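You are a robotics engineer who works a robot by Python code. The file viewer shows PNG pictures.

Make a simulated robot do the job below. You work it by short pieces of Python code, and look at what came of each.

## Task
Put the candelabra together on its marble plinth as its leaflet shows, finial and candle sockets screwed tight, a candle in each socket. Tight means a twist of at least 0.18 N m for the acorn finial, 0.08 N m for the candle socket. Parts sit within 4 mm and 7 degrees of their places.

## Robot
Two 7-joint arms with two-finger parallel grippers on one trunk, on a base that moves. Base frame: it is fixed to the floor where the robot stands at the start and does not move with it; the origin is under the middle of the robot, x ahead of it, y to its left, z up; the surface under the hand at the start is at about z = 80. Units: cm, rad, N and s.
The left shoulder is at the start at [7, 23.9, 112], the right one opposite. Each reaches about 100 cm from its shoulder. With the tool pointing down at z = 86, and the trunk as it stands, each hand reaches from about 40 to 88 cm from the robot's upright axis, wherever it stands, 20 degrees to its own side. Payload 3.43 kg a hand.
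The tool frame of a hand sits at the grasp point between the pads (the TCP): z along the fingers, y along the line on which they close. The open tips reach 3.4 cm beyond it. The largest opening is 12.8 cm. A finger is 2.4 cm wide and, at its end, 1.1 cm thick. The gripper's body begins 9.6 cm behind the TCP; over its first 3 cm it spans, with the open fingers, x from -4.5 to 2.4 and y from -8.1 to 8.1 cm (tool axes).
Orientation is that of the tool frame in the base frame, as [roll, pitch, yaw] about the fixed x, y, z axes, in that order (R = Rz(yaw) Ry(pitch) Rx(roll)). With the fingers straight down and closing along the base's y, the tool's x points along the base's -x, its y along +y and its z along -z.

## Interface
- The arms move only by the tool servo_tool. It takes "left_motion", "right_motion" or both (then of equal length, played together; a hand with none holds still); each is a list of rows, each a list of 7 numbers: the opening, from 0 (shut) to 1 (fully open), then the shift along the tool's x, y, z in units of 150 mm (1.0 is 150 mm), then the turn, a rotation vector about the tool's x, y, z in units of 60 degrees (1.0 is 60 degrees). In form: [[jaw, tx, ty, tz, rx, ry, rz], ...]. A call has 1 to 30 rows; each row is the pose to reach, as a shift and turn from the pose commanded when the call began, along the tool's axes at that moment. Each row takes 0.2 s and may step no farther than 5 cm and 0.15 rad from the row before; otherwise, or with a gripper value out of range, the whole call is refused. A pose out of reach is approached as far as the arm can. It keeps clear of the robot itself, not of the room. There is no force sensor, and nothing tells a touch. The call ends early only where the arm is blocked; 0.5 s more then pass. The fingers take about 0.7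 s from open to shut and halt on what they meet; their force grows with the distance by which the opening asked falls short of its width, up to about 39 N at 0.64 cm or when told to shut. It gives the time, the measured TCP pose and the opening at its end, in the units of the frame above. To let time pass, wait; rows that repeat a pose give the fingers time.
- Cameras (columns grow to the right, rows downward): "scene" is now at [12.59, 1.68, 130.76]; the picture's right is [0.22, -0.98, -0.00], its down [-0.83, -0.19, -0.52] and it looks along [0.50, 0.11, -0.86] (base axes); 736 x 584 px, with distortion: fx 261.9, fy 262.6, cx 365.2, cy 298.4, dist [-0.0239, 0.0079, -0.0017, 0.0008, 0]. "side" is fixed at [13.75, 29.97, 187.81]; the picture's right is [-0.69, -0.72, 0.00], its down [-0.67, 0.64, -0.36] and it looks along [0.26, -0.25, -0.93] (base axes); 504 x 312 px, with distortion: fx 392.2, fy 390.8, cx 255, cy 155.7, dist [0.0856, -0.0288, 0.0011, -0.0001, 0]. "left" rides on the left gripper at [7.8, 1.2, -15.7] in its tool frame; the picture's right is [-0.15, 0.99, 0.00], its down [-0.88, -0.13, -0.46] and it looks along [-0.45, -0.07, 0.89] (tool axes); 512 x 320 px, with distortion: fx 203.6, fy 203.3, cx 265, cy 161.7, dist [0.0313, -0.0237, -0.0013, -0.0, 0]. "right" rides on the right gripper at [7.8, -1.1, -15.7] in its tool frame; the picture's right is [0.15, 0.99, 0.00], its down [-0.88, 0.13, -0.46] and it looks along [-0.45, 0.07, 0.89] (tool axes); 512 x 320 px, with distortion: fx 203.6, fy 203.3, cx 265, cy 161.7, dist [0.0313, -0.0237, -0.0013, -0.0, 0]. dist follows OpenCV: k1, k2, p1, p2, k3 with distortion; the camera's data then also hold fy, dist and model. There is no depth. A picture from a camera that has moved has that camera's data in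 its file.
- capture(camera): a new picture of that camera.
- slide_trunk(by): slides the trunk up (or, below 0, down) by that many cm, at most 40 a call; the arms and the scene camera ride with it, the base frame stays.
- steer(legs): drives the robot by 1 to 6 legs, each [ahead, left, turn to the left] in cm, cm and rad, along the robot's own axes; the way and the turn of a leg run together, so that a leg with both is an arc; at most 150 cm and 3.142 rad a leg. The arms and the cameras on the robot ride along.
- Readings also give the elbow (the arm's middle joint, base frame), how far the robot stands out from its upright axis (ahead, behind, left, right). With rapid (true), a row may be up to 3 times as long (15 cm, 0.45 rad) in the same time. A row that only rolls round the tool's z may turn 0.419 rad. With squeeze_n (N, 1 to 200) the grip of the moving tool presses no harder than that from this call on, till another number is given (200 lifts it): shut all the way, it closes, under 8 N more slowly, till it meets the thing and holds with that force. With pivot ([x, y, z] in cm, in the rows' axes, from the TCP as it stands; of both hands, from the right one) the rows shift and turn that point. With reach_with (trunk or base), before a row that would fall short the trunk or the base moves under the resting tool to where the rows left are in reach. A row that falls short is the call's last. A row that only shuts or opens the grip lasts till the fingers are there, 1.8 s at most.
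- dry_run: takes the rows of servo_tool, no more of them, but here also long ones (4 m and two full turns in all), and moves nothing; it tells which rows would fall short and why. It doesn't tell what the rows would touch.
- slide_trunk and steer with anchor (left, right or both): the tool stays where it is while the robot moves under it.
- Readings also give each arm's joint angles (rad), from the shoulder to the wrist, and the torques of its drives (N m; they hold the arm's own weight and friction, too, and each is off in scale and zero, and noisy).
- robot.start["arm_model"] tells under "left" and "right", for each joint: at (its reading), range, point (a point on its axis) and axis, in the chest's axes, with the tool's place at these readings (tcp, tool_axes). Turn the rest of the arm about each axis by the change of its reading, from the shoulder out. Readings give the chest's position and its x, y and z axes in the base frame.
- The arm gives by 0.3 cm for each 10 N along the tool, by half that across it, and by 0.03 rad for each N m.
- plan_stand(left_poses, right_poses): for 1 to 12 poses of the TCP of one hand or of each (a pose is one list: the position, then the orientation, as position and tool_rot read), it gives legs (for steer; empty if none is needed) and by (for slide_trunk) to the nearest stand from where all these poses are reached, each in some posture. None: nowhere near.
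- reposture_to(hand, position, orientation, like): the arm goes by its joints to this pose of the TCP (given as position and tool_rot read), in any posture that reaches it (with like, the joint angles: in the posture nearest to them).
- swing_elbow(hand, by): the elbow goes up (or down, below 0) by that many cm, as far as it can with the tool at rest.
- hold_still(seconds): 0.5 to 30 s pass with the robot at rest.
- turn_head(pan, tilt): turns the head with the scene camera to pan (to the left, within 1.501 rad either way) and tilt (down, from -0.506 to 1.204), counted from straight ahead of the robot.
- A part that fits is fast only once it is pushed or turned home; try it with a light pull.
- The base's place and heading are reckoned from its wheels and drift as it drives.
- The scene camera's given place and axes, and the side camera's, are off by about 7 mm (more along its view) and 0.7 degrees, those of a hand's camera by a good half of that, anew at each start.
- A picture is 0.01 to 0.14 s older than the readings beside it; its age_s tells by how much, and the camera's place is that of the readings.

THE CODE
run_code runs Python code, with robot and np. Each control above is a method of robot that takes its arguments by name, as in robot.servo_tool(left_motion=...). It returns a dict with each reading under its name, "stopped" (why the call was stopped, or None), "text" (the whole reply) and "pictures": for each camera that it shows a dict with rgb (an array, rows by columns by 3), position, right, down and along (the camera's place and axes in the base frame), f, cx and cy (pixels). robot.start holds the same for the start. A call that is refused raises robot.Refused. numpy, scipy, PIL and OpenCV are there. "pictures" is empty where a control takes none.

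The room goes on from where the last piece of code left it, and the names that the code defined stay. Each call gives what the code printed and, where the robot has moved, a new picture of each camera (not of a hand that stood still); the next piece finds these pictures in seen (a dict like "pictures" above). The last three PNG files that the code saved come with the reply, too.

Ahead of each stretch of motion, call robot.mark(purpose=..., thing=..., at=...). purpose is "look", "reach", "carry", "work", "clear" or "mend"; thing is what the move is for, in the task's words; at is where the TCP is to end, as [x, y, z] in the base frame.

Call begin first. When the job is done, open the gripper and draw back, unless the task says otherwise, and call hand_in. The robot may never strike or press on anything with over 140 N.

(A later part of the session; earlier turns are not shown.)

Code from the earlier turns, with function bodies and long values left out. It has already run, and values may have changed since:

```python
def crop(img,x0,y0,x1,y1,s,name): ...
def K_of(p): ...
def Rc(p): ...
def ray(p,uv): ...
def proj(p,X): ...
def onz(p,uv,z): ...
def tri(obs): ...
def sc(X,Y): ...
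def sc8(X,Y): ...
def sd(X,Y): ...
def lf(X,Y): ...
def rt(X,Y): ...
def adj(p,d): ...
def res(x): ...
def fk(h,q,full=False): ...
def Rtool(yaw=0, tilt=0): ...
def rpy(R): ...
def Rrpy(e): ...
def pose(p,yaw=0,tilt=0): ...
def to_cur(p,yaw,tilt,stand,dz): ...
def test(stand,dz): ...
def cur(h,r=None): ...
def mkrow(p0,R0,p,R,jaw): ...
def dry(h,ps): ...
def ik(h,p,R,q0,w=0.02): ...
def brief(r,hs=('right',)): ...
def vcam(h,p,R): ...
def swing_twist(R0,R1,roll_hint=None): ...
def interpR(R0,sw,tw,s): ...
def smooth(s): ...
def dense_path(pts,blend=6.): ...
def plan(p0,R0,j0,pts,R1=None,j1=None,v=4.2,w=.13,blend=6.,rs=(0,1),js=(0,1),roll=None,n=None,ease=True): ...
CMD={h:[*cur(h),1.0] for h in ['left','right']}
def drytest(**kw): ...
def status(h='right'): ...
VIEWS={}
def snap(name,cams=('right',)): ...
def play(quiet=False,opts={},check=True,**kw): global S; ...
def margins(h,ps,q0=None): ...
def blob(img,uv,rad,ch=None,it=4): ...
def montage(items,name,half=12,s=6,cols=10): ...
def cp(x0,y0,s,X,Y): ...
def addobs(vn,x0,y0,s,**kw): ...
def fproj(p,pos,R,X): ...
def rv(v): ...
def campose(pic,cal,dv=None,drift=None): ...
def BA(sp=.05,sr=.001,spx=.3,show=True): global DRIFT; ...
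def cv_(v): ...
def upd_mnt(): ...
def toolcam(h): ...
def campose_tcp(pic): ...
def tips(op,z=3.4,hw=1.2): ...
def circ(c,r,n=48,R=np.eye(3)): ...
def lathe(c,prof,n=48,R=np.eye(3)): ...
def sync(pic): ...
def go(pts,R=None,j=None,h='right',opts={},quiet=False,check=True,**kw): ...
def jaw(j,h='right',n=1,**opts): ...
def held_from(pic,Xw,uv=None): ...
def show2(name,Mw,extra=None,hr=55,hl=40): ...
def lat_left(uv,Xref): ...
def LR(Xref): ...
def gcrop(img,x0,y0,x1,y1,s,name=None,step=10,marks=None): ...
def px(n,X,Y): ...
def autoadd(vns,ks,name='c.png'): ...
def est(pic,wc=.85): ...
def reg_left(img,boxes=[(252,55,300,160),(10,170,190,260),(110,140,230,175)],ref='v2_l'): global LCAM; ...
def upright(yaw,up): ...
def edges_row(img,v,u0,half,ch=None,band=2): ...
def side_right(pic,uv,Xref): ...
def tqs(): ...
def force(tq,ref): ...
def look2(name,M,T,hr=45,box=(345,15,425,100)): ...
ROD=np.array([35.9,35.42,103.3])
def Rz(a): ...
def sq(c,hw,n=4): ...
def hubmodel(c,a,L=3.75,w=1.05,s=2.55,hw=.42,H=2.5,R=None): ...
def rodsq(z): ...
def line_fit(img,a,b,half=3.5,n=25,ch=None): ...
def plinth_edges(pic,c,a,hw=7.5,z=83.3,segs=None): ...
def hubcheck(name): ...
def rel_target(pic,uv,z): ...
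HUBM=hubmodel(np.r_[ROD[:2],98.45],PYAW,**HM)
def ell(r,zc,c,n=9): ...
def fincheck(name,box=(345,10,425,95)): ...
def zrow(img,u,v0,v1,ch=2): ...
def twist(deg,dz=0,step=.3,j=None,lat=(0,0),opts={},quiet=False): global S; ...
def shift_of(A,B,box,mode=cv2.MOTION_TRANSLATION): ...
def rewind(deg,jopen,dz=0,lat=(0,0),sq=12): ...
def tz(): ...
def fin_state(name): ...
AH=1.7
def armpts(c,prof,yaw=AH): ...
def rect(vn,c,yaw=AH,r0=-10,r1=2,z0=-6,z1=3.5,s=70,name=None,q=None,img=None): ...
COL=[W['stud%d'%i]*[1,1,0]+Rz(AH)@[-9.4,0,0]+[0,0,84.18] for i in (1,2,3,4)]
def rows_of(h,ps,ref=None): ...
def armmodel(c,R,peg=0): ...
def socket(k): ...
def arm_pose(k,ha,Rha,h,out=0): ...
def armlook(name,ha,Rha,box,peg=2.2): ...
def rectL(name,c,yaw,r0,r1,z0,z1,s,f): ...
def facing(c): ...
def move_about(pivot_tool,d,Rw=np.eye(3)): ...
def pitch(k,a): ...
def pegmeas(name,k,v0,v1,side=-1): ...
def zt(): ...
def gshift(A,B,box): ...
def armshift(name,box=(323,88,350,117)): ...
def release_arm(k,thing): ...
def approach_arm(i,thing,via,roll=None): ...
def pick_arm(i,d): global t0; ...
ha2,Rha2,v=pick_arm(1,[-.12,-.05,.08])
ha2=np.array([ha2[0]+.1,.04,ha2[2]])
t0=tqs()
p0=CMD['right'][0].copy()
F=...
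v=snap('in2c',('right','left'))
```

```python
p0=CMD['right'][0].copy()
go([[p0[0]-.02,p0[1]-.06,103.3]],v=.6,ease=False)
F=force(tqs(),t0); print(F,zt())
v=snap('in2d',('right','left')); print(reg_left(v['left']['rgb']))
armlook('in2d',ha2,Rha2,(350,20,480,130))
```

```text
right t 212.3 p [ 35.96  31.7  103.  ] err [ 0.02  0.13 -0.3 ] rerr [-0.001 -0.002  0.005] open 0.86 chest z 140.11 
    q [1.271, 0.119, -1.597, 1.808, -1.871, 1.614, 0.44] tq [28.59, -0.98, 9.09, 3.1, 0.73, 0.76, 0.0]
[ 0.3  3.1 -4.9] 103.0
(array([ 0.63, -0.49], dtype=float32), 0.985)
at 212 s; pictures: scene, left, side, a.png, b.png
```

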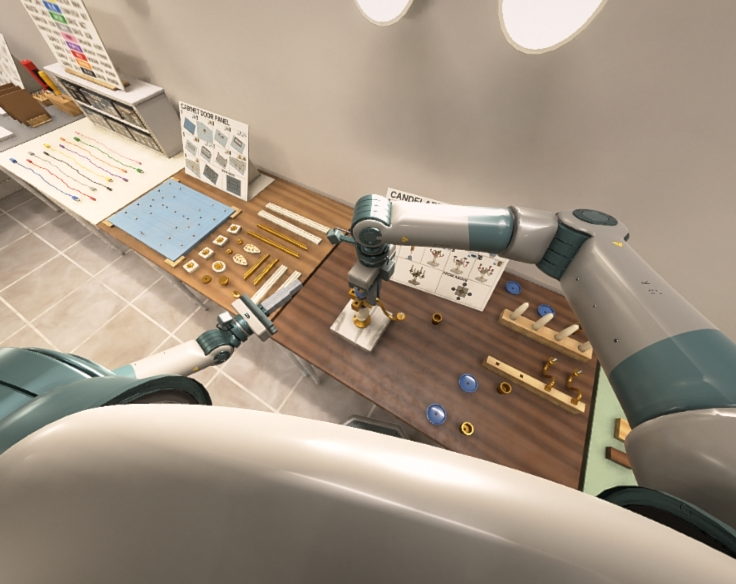

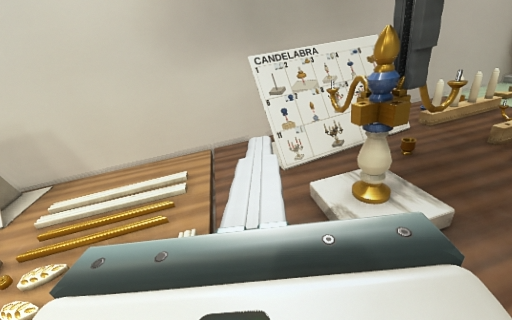

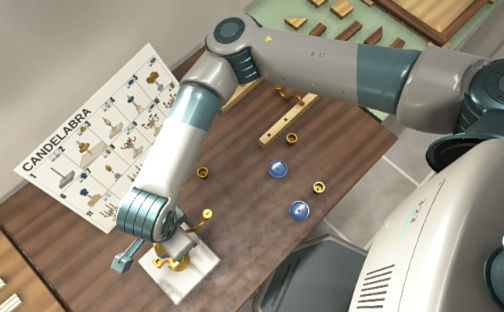

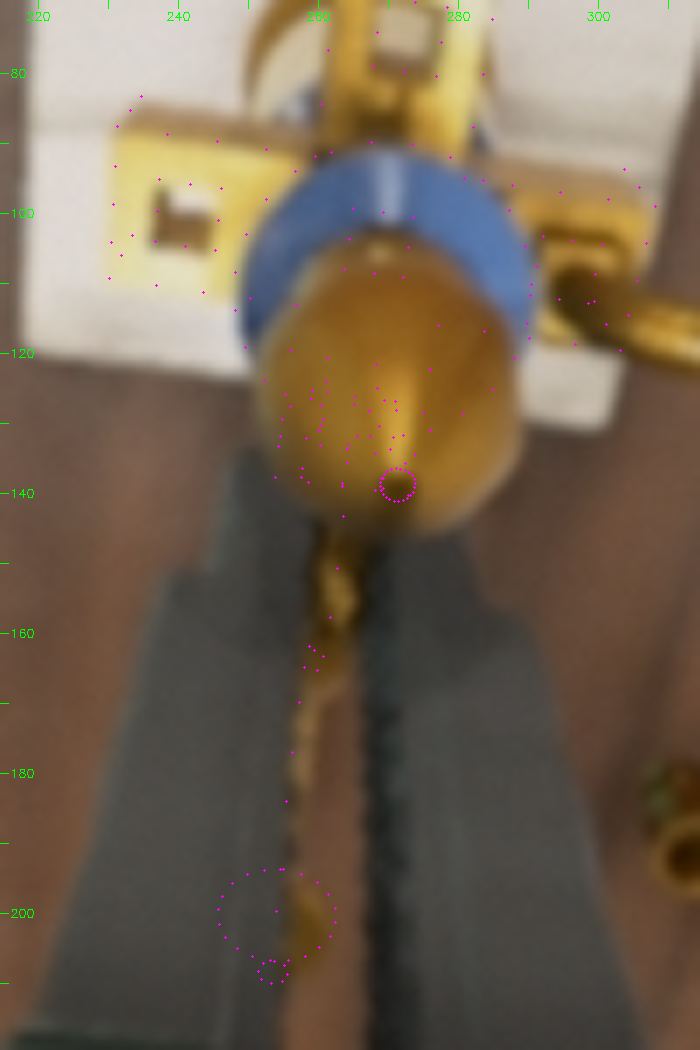

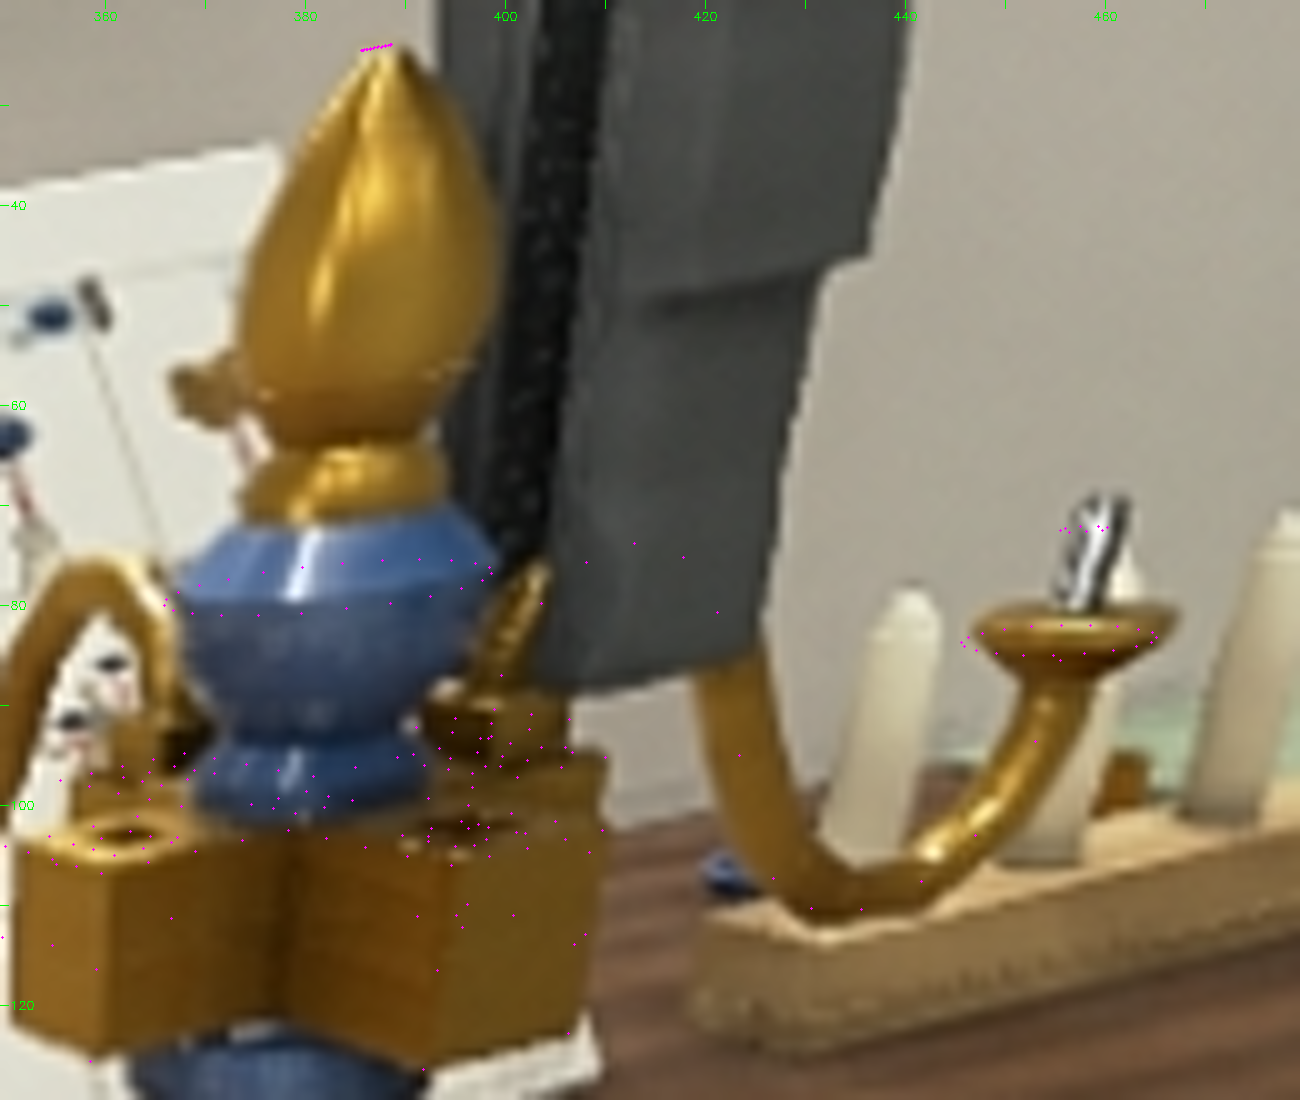

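```python
release_arm(3,'second arm')
p0=CMD['right'][0].copy()
v=approach_arm(2,'third arm',[p0+[0,-.3,6],p0+[2,-10,6]])
gcrop(v['left']['rgb'],315,20,480,130,8,'b.png')
```

```text
right t 213.6 p [ 35.84  31.46 103.2 ] err [-0.1  -0.11  0.15] rerr [-0.004 -0.     0.002] open 2.64 chest z 140.23 
    q [1.271, 0.12, -1.595, 1.81, -1.868, 1.616, 0.44] tq [26.89, -2.59, 7.7, 2.5, 0.37, 0.24, -0.02]
right t 218.7 p [ 46.86 -19.42  92.3 ] err [ 0.    0.24 -0.03] rerr [ 0.004  0.    -0.   ] open 2.94 chest z 140.06 
    q [1.19, 1.316, -1.871, 2.07, -2.019, 1.045, -1.93] tq [13.88, 7.41, 5.96, 2.44, 0.35, 0.23, 0.02]
(array([-0.08, -0.14], dtype=float32), 0.997)
[-0.012  0.124  0.009]
at 219 s; pictures: scene, right, left, side, a.png, b.png
```

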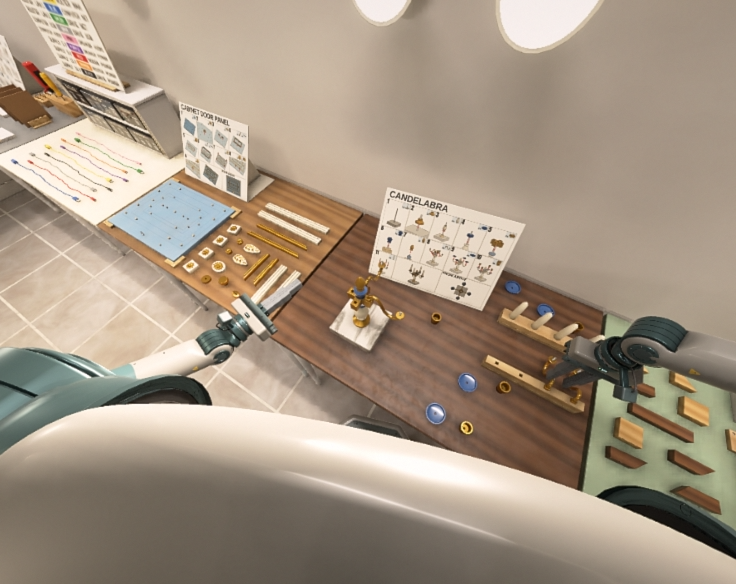

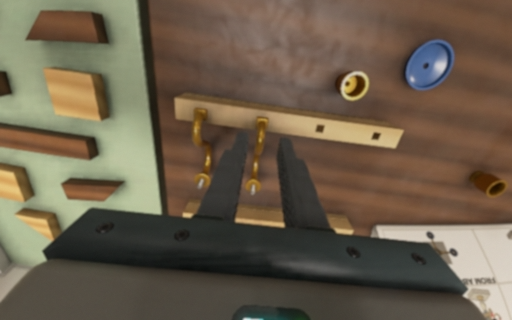

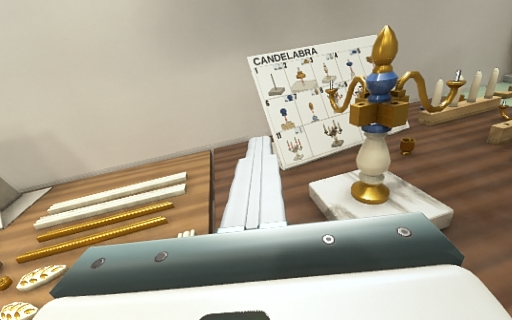

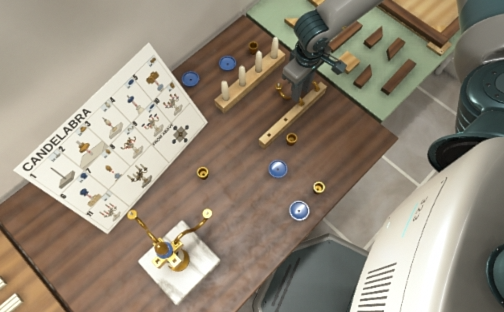

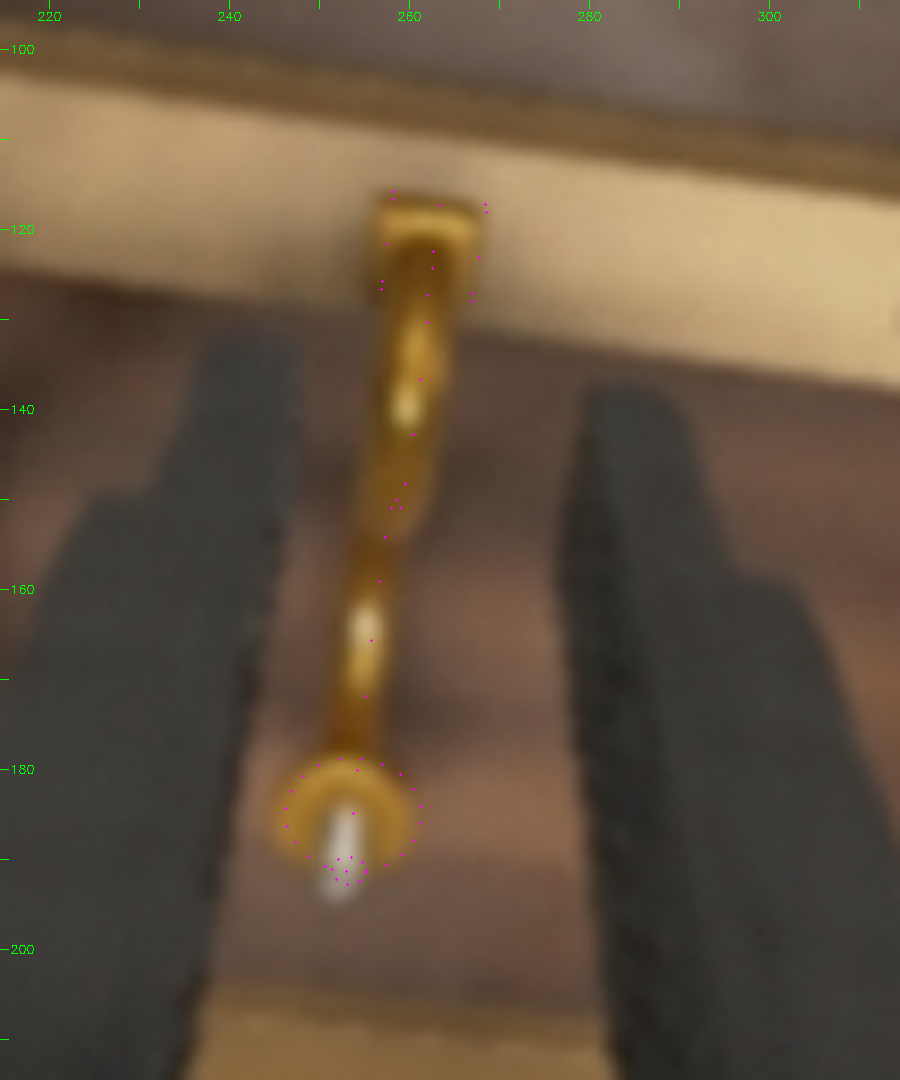

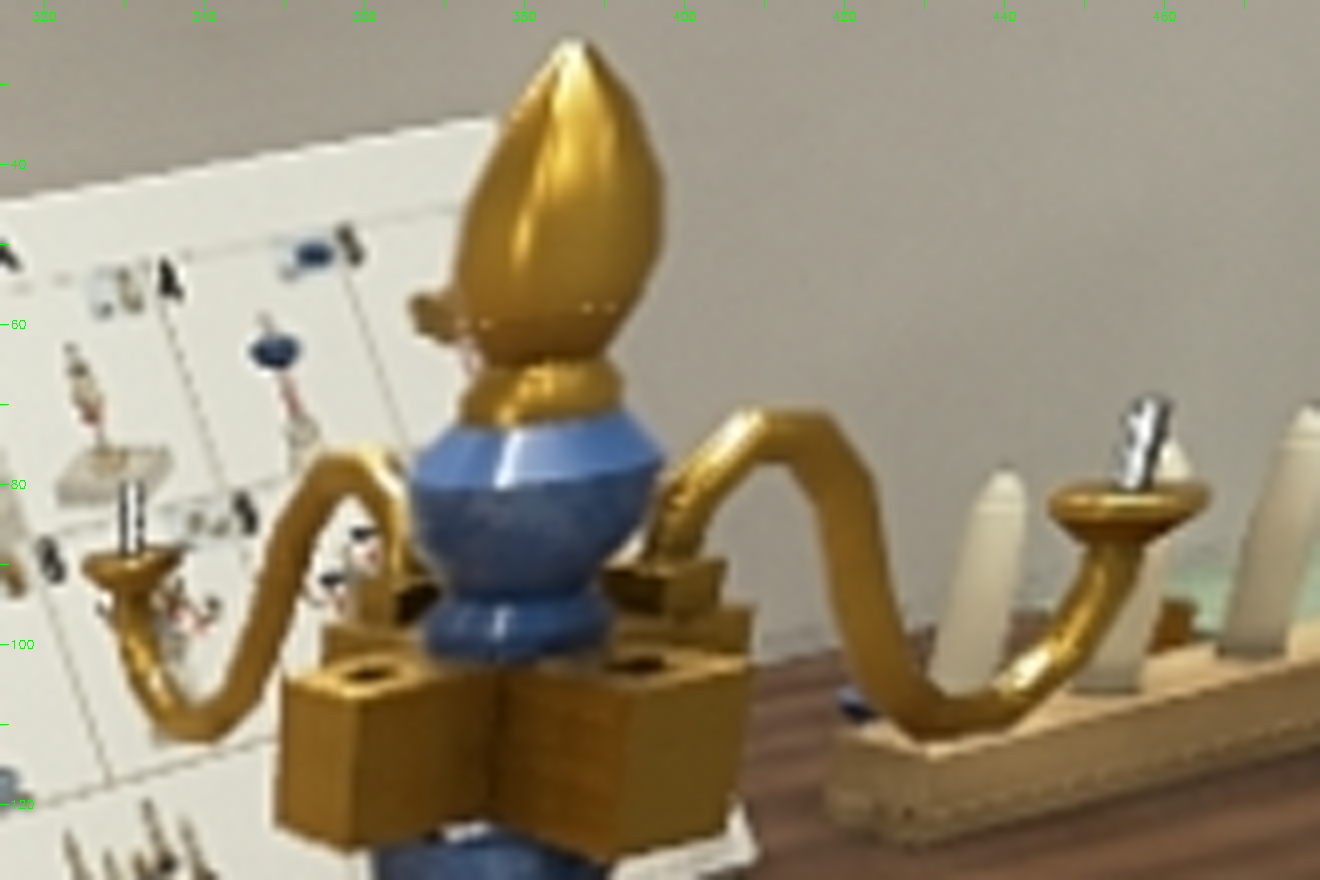

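```python
COL[2]=COL[2]+[0,-.06,0]
ha3,Rha3,v=pick_arm(2,np.array([0,-.08,0]))
gcrop(v['right']['rgb'],215,95,315,215,9,'a.png',marks=proj(cv_('g_arm3_r'),armmodel(COL[2],Rz(AH))))
gcrop(VIEWS['g_arm2_r']['rgb'],215,95,315,215,9,'b.png')
print([k for k in VIEWS if 'arm' in k])
```

```text
right t 221.1 p [ 47.   -19.8   88.27] err [ 0.14  0.   -0.06] rerr [ 0.002 -0.001 -0.   ] open 1.31 chest z 140.06 
    q [1.117, 1.271, -1.885, 1.993, -2.075, 0.967, -1.915] tq [14.48, 9.31, 5.17, 1.69, 0.36, 0.4, -0.08]
[ 1.   1.2 -2.8]
collar shift [0.08 1.11]
[1.125 0.078 4.281]
['a_arm1_r', 'a_arm1_l', 'g_arm1_r', 'g_arm1b_r', 'g_arm1b_l', 'h_arm1_r', 'h_arm1_l', 'h_arm1b_r', 'h_arm1b_l', 'h_arm1c_r', 'h_arm1c_l', 'h_arm1d_r', 'h_arm1d_l', 'h_arm1e_r', 'h_arm1e_l', 'a_arm2_r', 'a_arm2_l', 'g_arm2_r', 'g_arm2b_r', 'h_arm2_r', 'h_arm2_l', 'a_arm3_r', 'a_arm3_l', 'g_arm3_r']
at 221 s; pictures: scene, right, side, a.png, b.png
```

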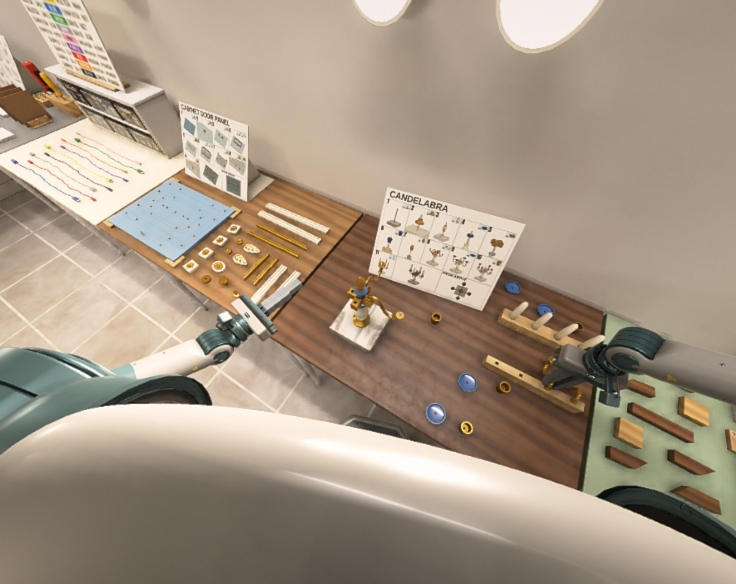

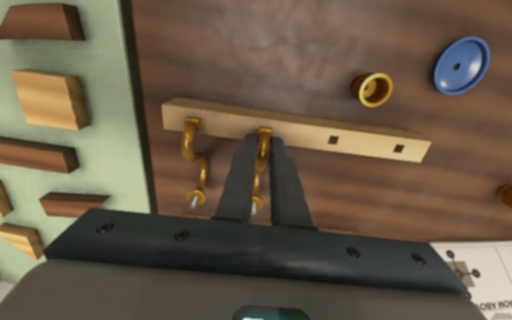

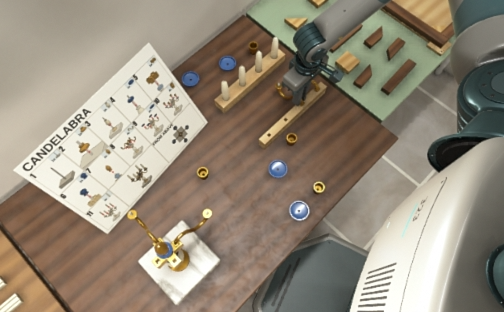

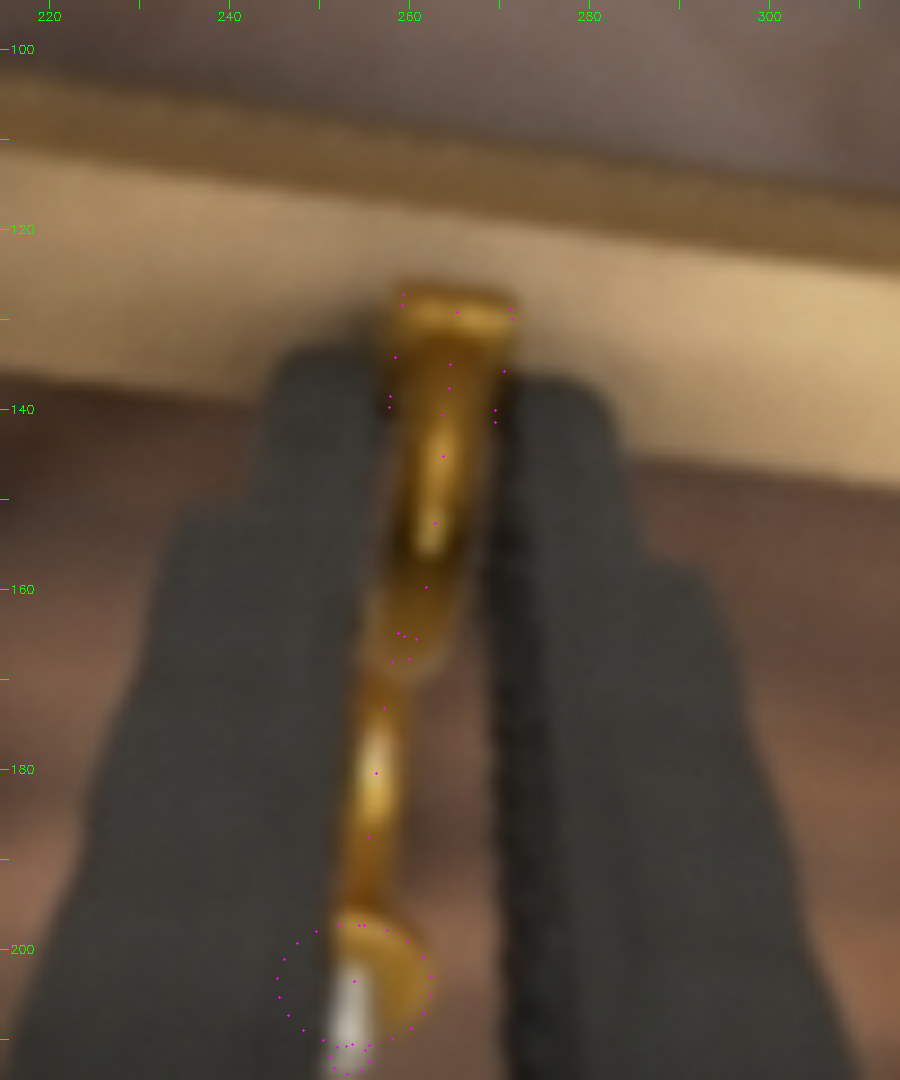

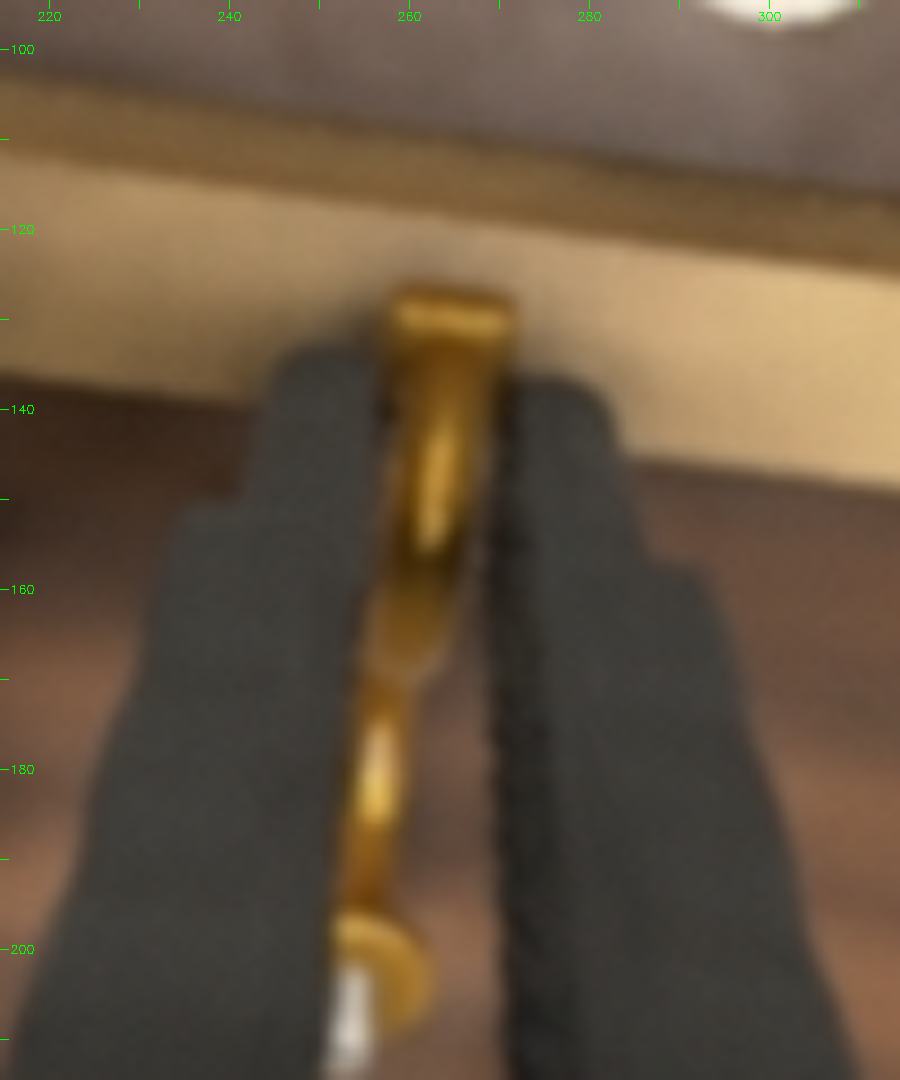

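```python
r=robot.capture(camera='right'); print(r['text'][:900])
v=snap('g_arm3b',('right',))
print(gshift(VIEWS['g_arm2b_r']['rgb'],v['right']['rgb'],(259,124,272,133)), VIEWS['g_arm2b_r']['open'],VIEWS['g_arm2b_r']['tcp'][0])
gcrop(v['right']['rgb'],215,95,315,215,9,'a.png')
gcrop(VIEWS['g_arm2b_r']['rgb'],215,95,315,215,9,'b.png')
```

```text
taken
[-0.1   0.78] 0.86 [ 46.7  -12.69  91.56]
at 221 s; pictures: a.png, b.png
```

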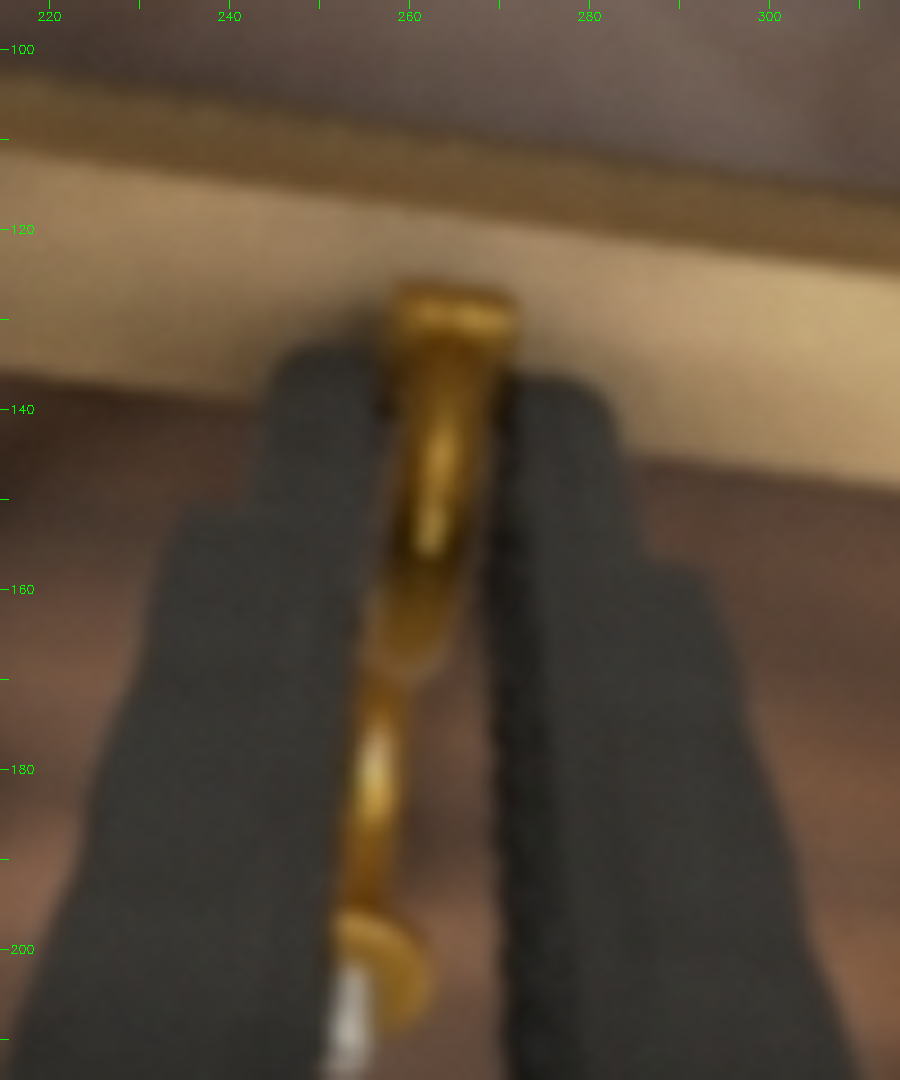

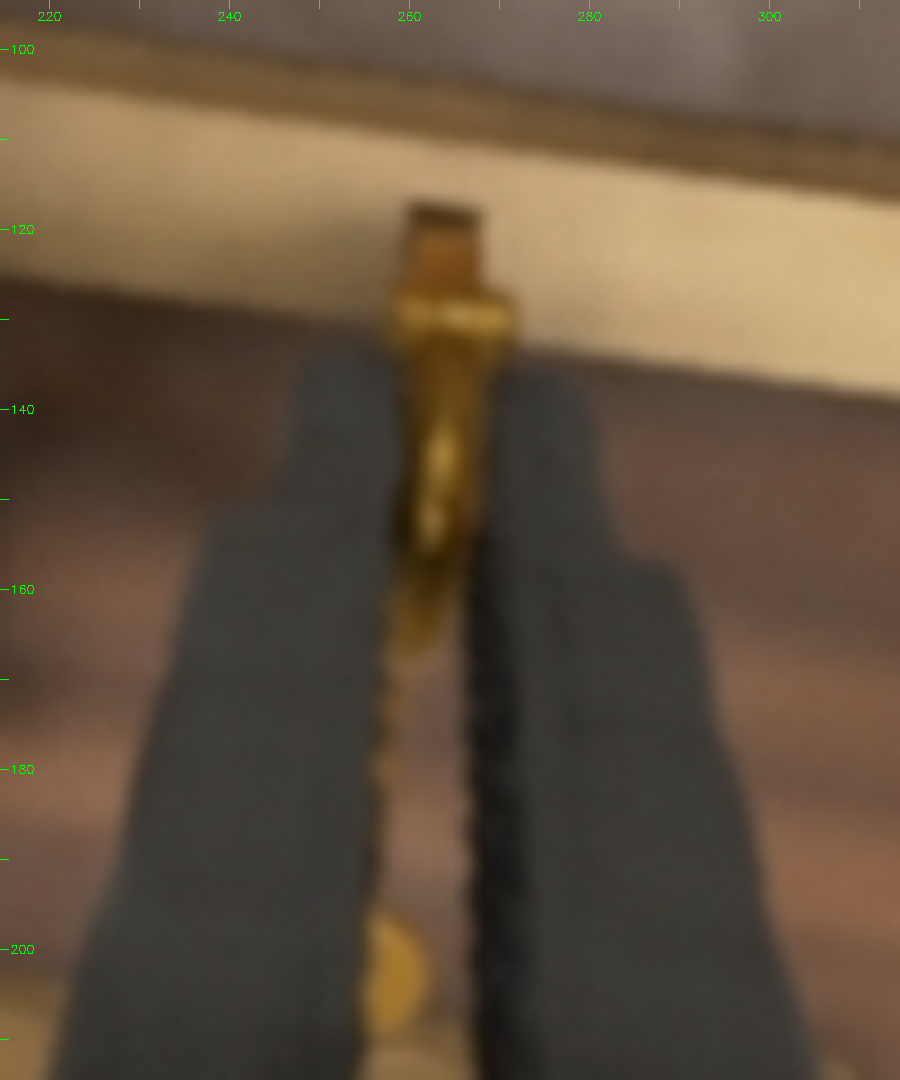

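```python
k=1
pt,Rt=arm_pose(k,ha2,Rha2,0)
robot.mark(purpose='carry',thing='third arm',at=list(map(float,pt)))
p0=CMD['right'][0].copy()
go([p0+[0,0,3.2]],v=1.2)
print(force(tqs(),t0))
v=snap('g_arm3c',('right',))
print(gshift(VIEWS['g_arm2b_r']['rgb'],v['right']['rgb'],(259,126,272,135)),gshift(VIEWS['g_arm2b_r']['rgb'],v['right']['rgb'],(256,193,266,212)))
gcrop(v['right']['rgb'],215,95,315,215,9,'a.png')
```

```text
right t 222.5 p [ 46.78 -19.88  91.43] err [-0.08 -0.08 -0.1 ] rerr [-0.001 -0.    -0.   ] open 0.85 chest z 140.06 
    q [1.157, 1.312, -1.857, 2.054, -2.037, 1.031, -1.932] tq [14.51, 8.97, 6.04, 2.68, 0.41, 0.27, -0.07]
[ 1.5  0.4 -4.8]
[ 0.14 -0.01] [0.14 0.1 ]
at 223 s; pictures: scene, right, side, a.png
```

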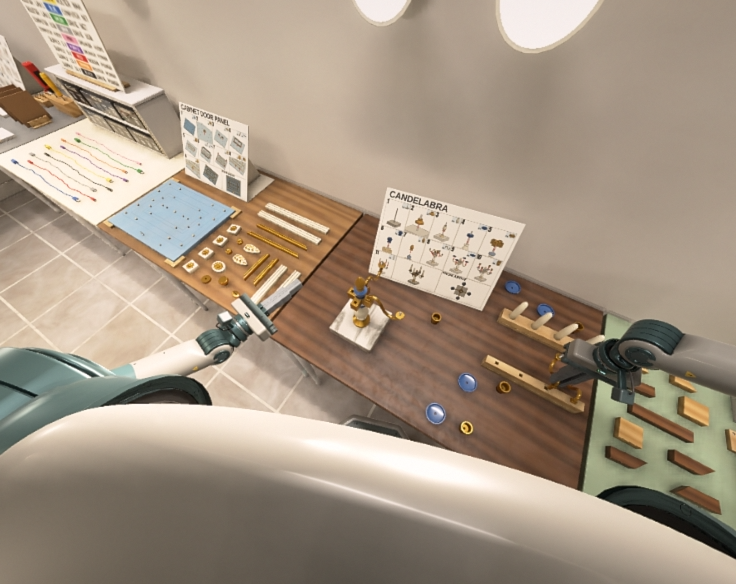

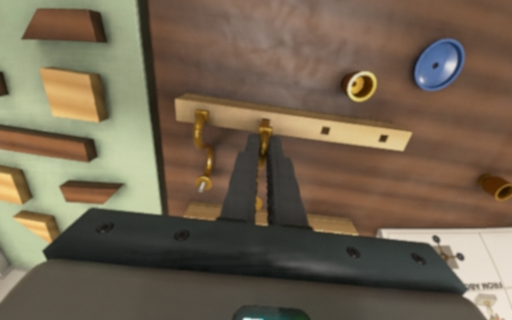

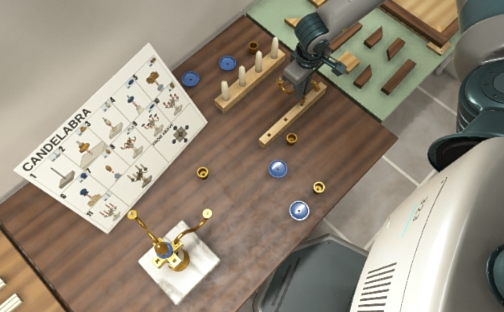

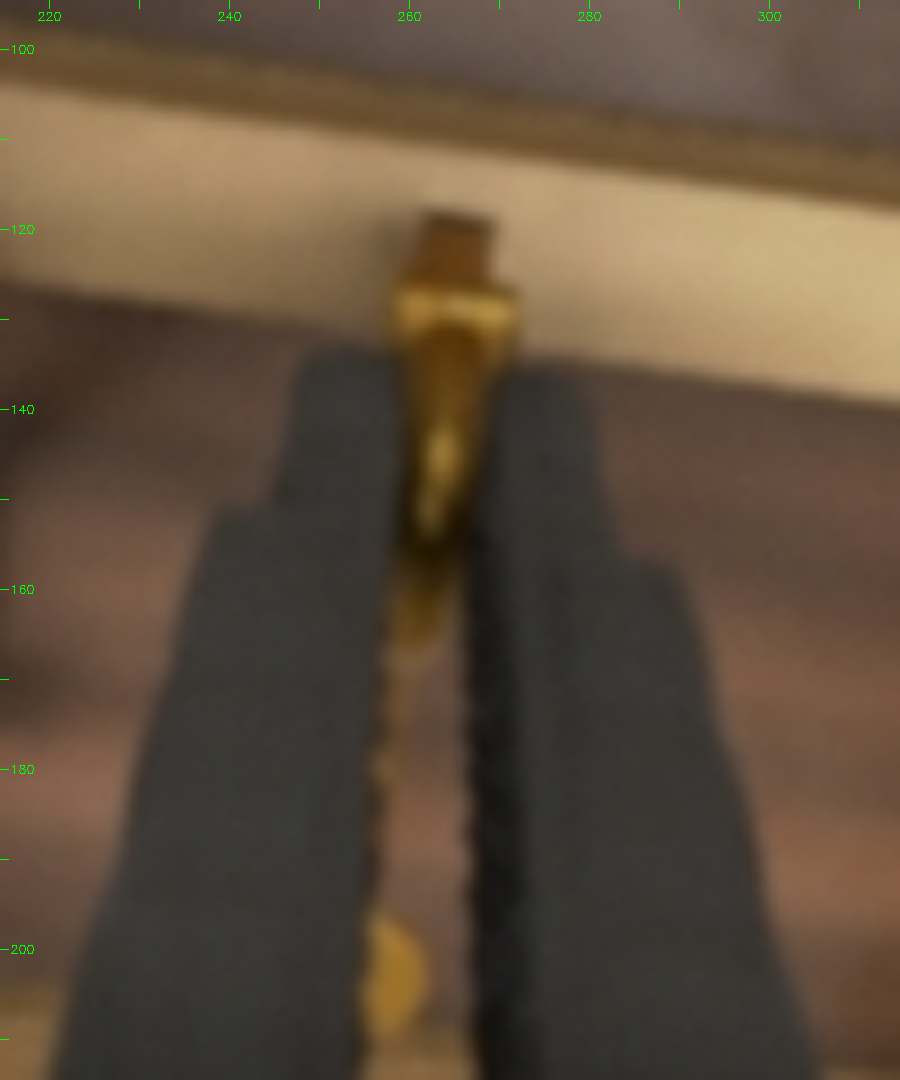

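```python
ha3=ha2+[0.02,0.01,0]; Rha3=Rha2
ph,Rh=arm_pose(k,ha3,Rha3,2.85)
p1,_=arm_pose(k,ha3,Rha3,7.5,2.0); p2,_=arm_pose(k,ha3,Rha3,3.5,1.2)
p0=CMD['right'][0].copy()
pts=[p0+[0,0,6],[43.5,5,111],[41.5,28,111.2],[41,41,111.2],p1,p2,ph]
ps=plan(*CMD['right'],pts,Rh,None,blend=3.5,rs=(.08,.62))
print(len(ps),margins('right',ps)); print(drytest(right=ps))
for p,R,j in ps[-12:]:
    M=armmodel(p+R@ha3,R@Rha3,2.2); d=np.hypot(*(M[:,:2]-ROD[:2]).T); print(p.round(2),round(d.min(),2),round(M[:,2].min(),2))
```

```text
23 [45.7, 44.1, 42.1, 40.8, 39.7, 38.9, 38.4, 38.1, 38.2, 38.7, 39.6, 41.1, 42.7, 44.6, 46.7, 49.4, 52.3, 55.5, 58.8, 60.7, 59.1, 58.7, 58.1]
every row is in reach
[ 43.02  10.51 111.05] 18.6 103.03
[ 42.72  13.96 111.08] 14.73 103.08
[ 42.42  17.42 111.11] 11.0 103.13
[ 42.11  21.02 111.14] 7.49 103.18
[ 41.75  25.15 111.17] 4.84 103.22
[ 41.47  29.28 111.2 ] 4.58 103.24
[ 41.29  33.42 111.2 ] 5.25 103.24
[ 41.13  37.56 111.2 ] 4.64 103.24
[ 39.37  40.9  110.94] 4.77 102.98
[ 35.92  40.82 109.22] 3.77 101.27
[ 35.83  39.88 106.32] 2.83 98.36
[ 35.85  39.05 105.71] 2.0 97.75
at 223 s; pictures: scene, side
```

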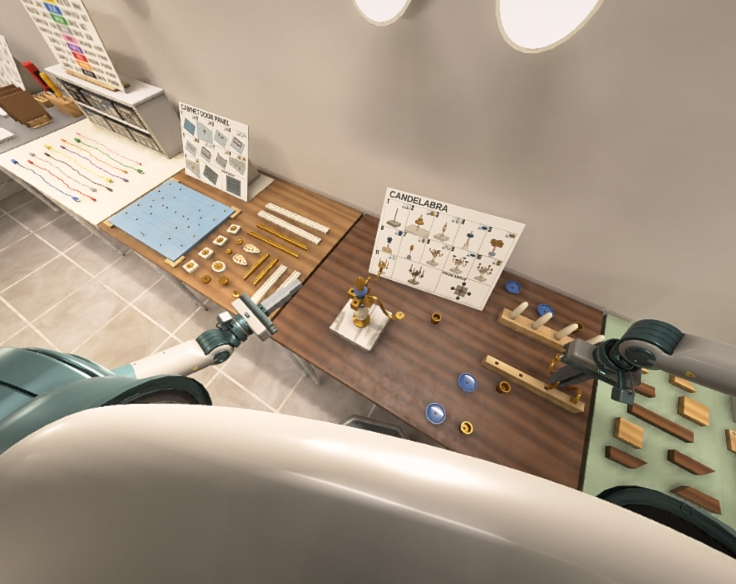

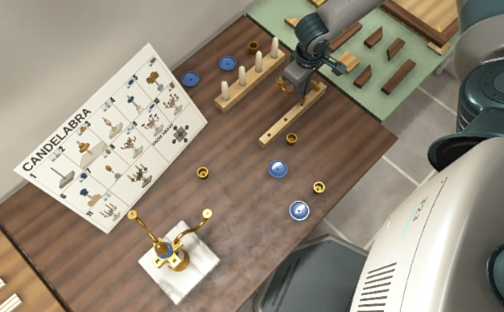

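```python
def chain(segs,h='right'):
    "several stretches in one flowing move; each is (pts,R,j,kw)"
    st=list(CMD[h]); out=[]
    for pts,R,j,kw in segs:
        ps=plan(*st,pts,R,j,**kw); out+=ps; st=list(ps[-1])
    return out
ps=chain([(pts[:5],Rh,None,dict(blend=3.5,rs=(.08,.68))),([p2,ph],Rh,None,dict(v=1.5,blend=1.2,ease=False))])
ps+= [ps[-1]]*0
print(len(ps)); print(np.array([p for p,R,j in ps[-9:]]).round(2))
play(right=ps)
t0=tqs()
v=snap('h_arm3',('right','left')); print(reg_left(v['left']['rgb'],boxes=[(252,50,290,90)]))
armlook('h_arm3',ha3,Rha3,(270,20,410,135))
p,R=est(v['right']); print('peg bottom off',p+R@ha3+R@Rha3@[0,0,-2.2]-socket(k))
```

```text
26
[[ 41.31  32.99 111.2 ]
 [ 41.15  37.   111.2 ]
 [ 39.67  40.52 110.98]
 [ 36.78  41.04 110.52]
 [ 35.79  41.05 110.36]
 [ 35.8   40.79 109.06]
 [ 35.81  40.53 107.76]
 [ 35.82  40.07 106.54]
 [ 35.85  39.05 105.71]]
right t 229.0 p [ 35.91  38.89 105.81] err [ 0.06 -0.16  0.1 ] rerr [0.003 0.    0.001] open 0.85 chest z 140.12 
    q [1.45, -0.012, -1.717, 1.648, -1.717, 1.4, -2.714] tq [27.65, -0.68, 9.03, 0.39, 0.3, 0.05, -0.11]
(array([ 0.28, -0.25], dtype=float32), 0.981)
peg bottom off [-0.001 -0.045  0.784]
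at 229 s; pictures: scene, right, left, side, a.png, b.png
```

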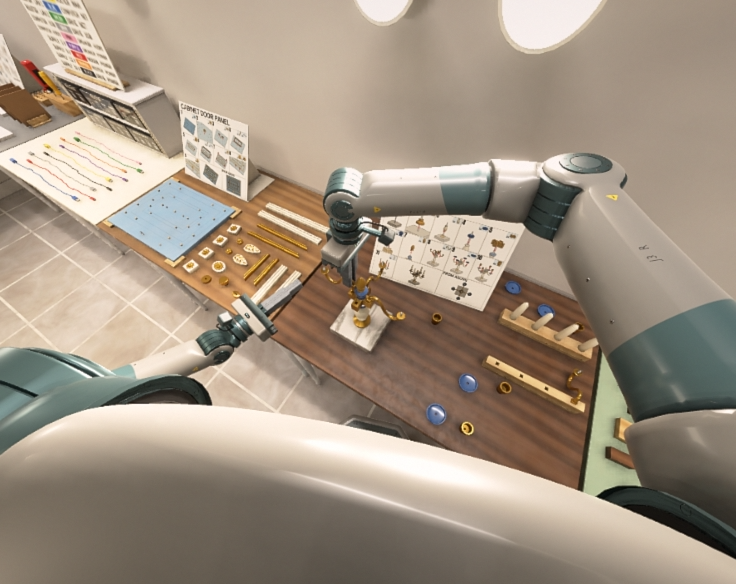

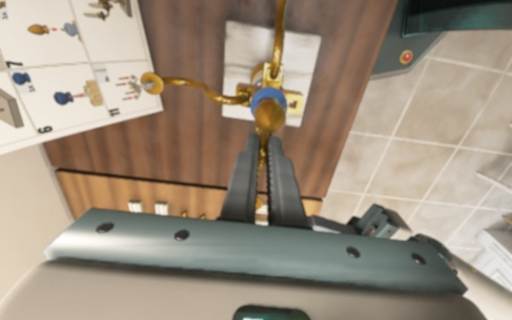

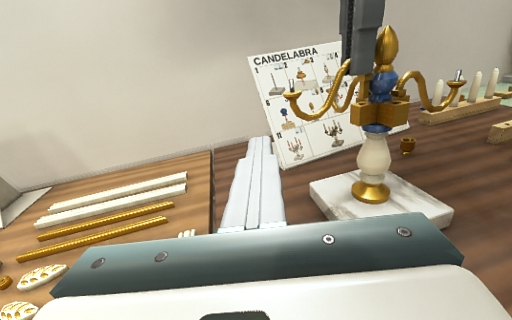

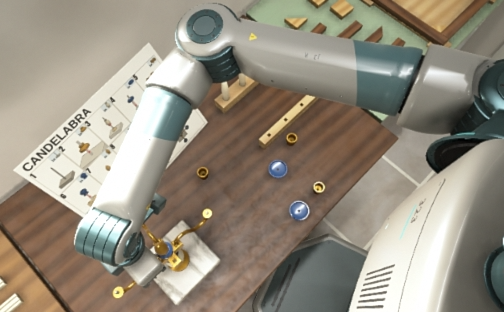

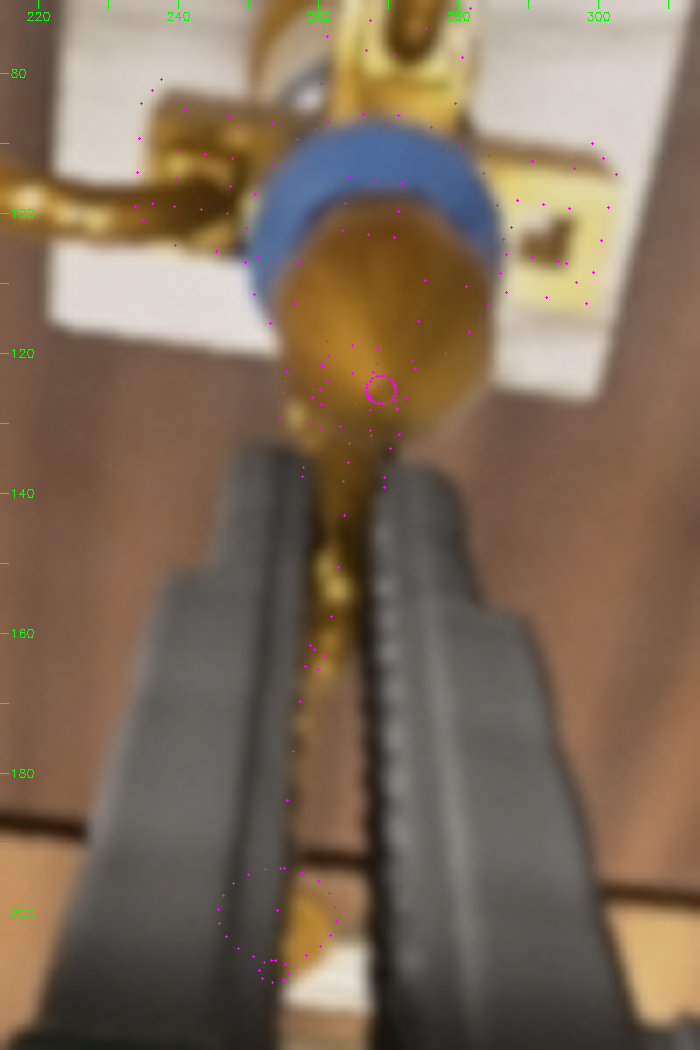

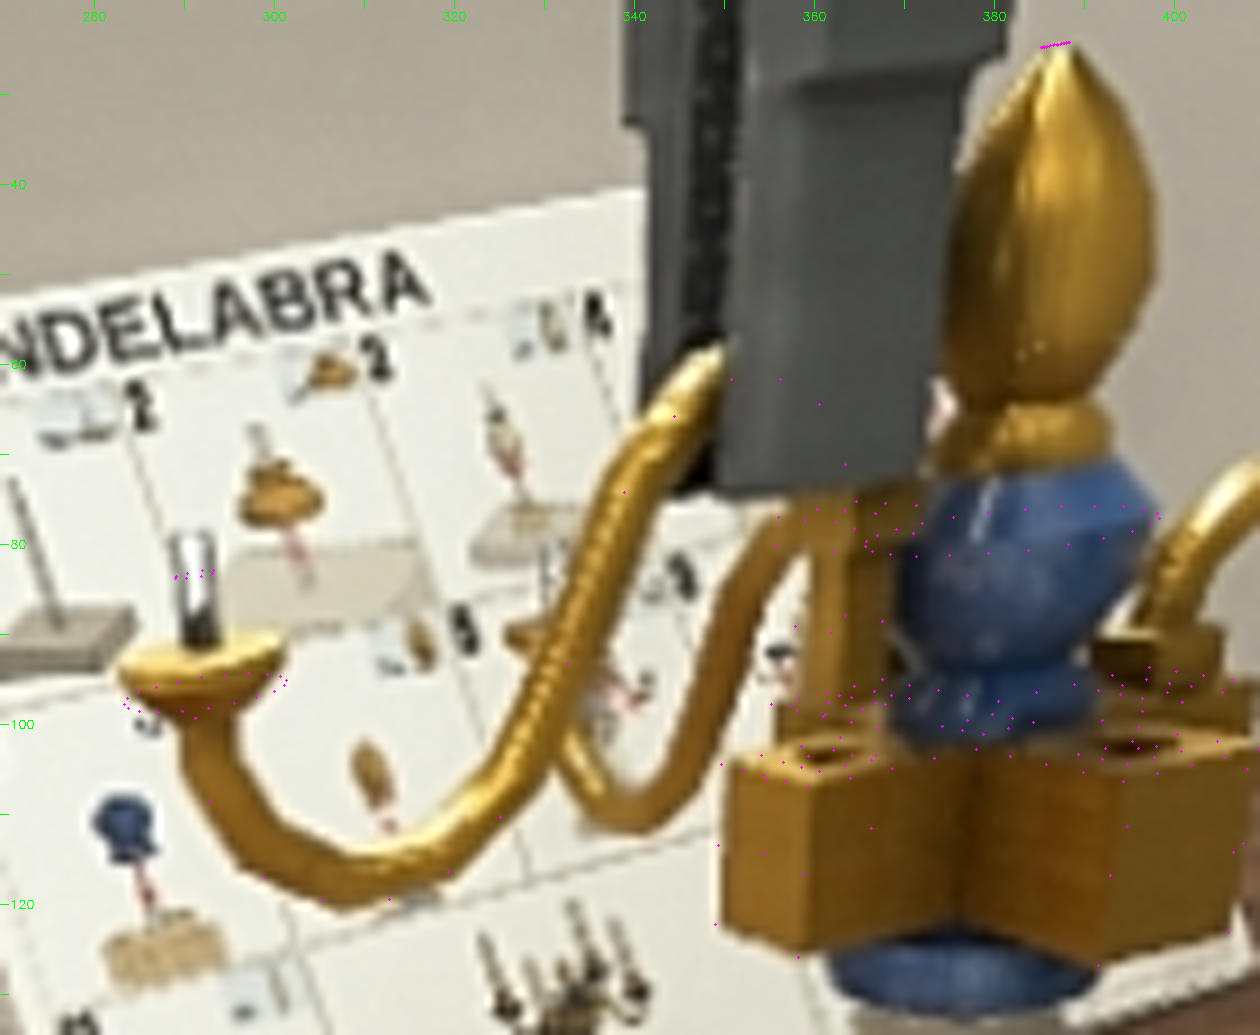

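```python
img=VIEWS['h_arm3_l']['rgb']
c=socket(k)
gcrop(img,345,72,380,112,28,'a.png',step=5)
e,rg=LR(c); print(e,rg)
rectL('h_arm3',c,np.degrees(np.arctan2(rg[1],rg[0])),-2,2,-1.2,3.5,220,'b.png')
print(reg_left(img))
gcrop(VIEWS['h_arm3_r']['rgb'],225,65,310,135,14,'c.png',marks=proj(cv_('h_arm3_r'),HUBM))
```

```text
[ 0.822 -0.57  -0.   ] [-0.57  -0.822  0.   ]
(array([ 0.19, -0.21], dtype=float32), 0.8)
at 229 s; pictures: a.png, b.png, c.png
```

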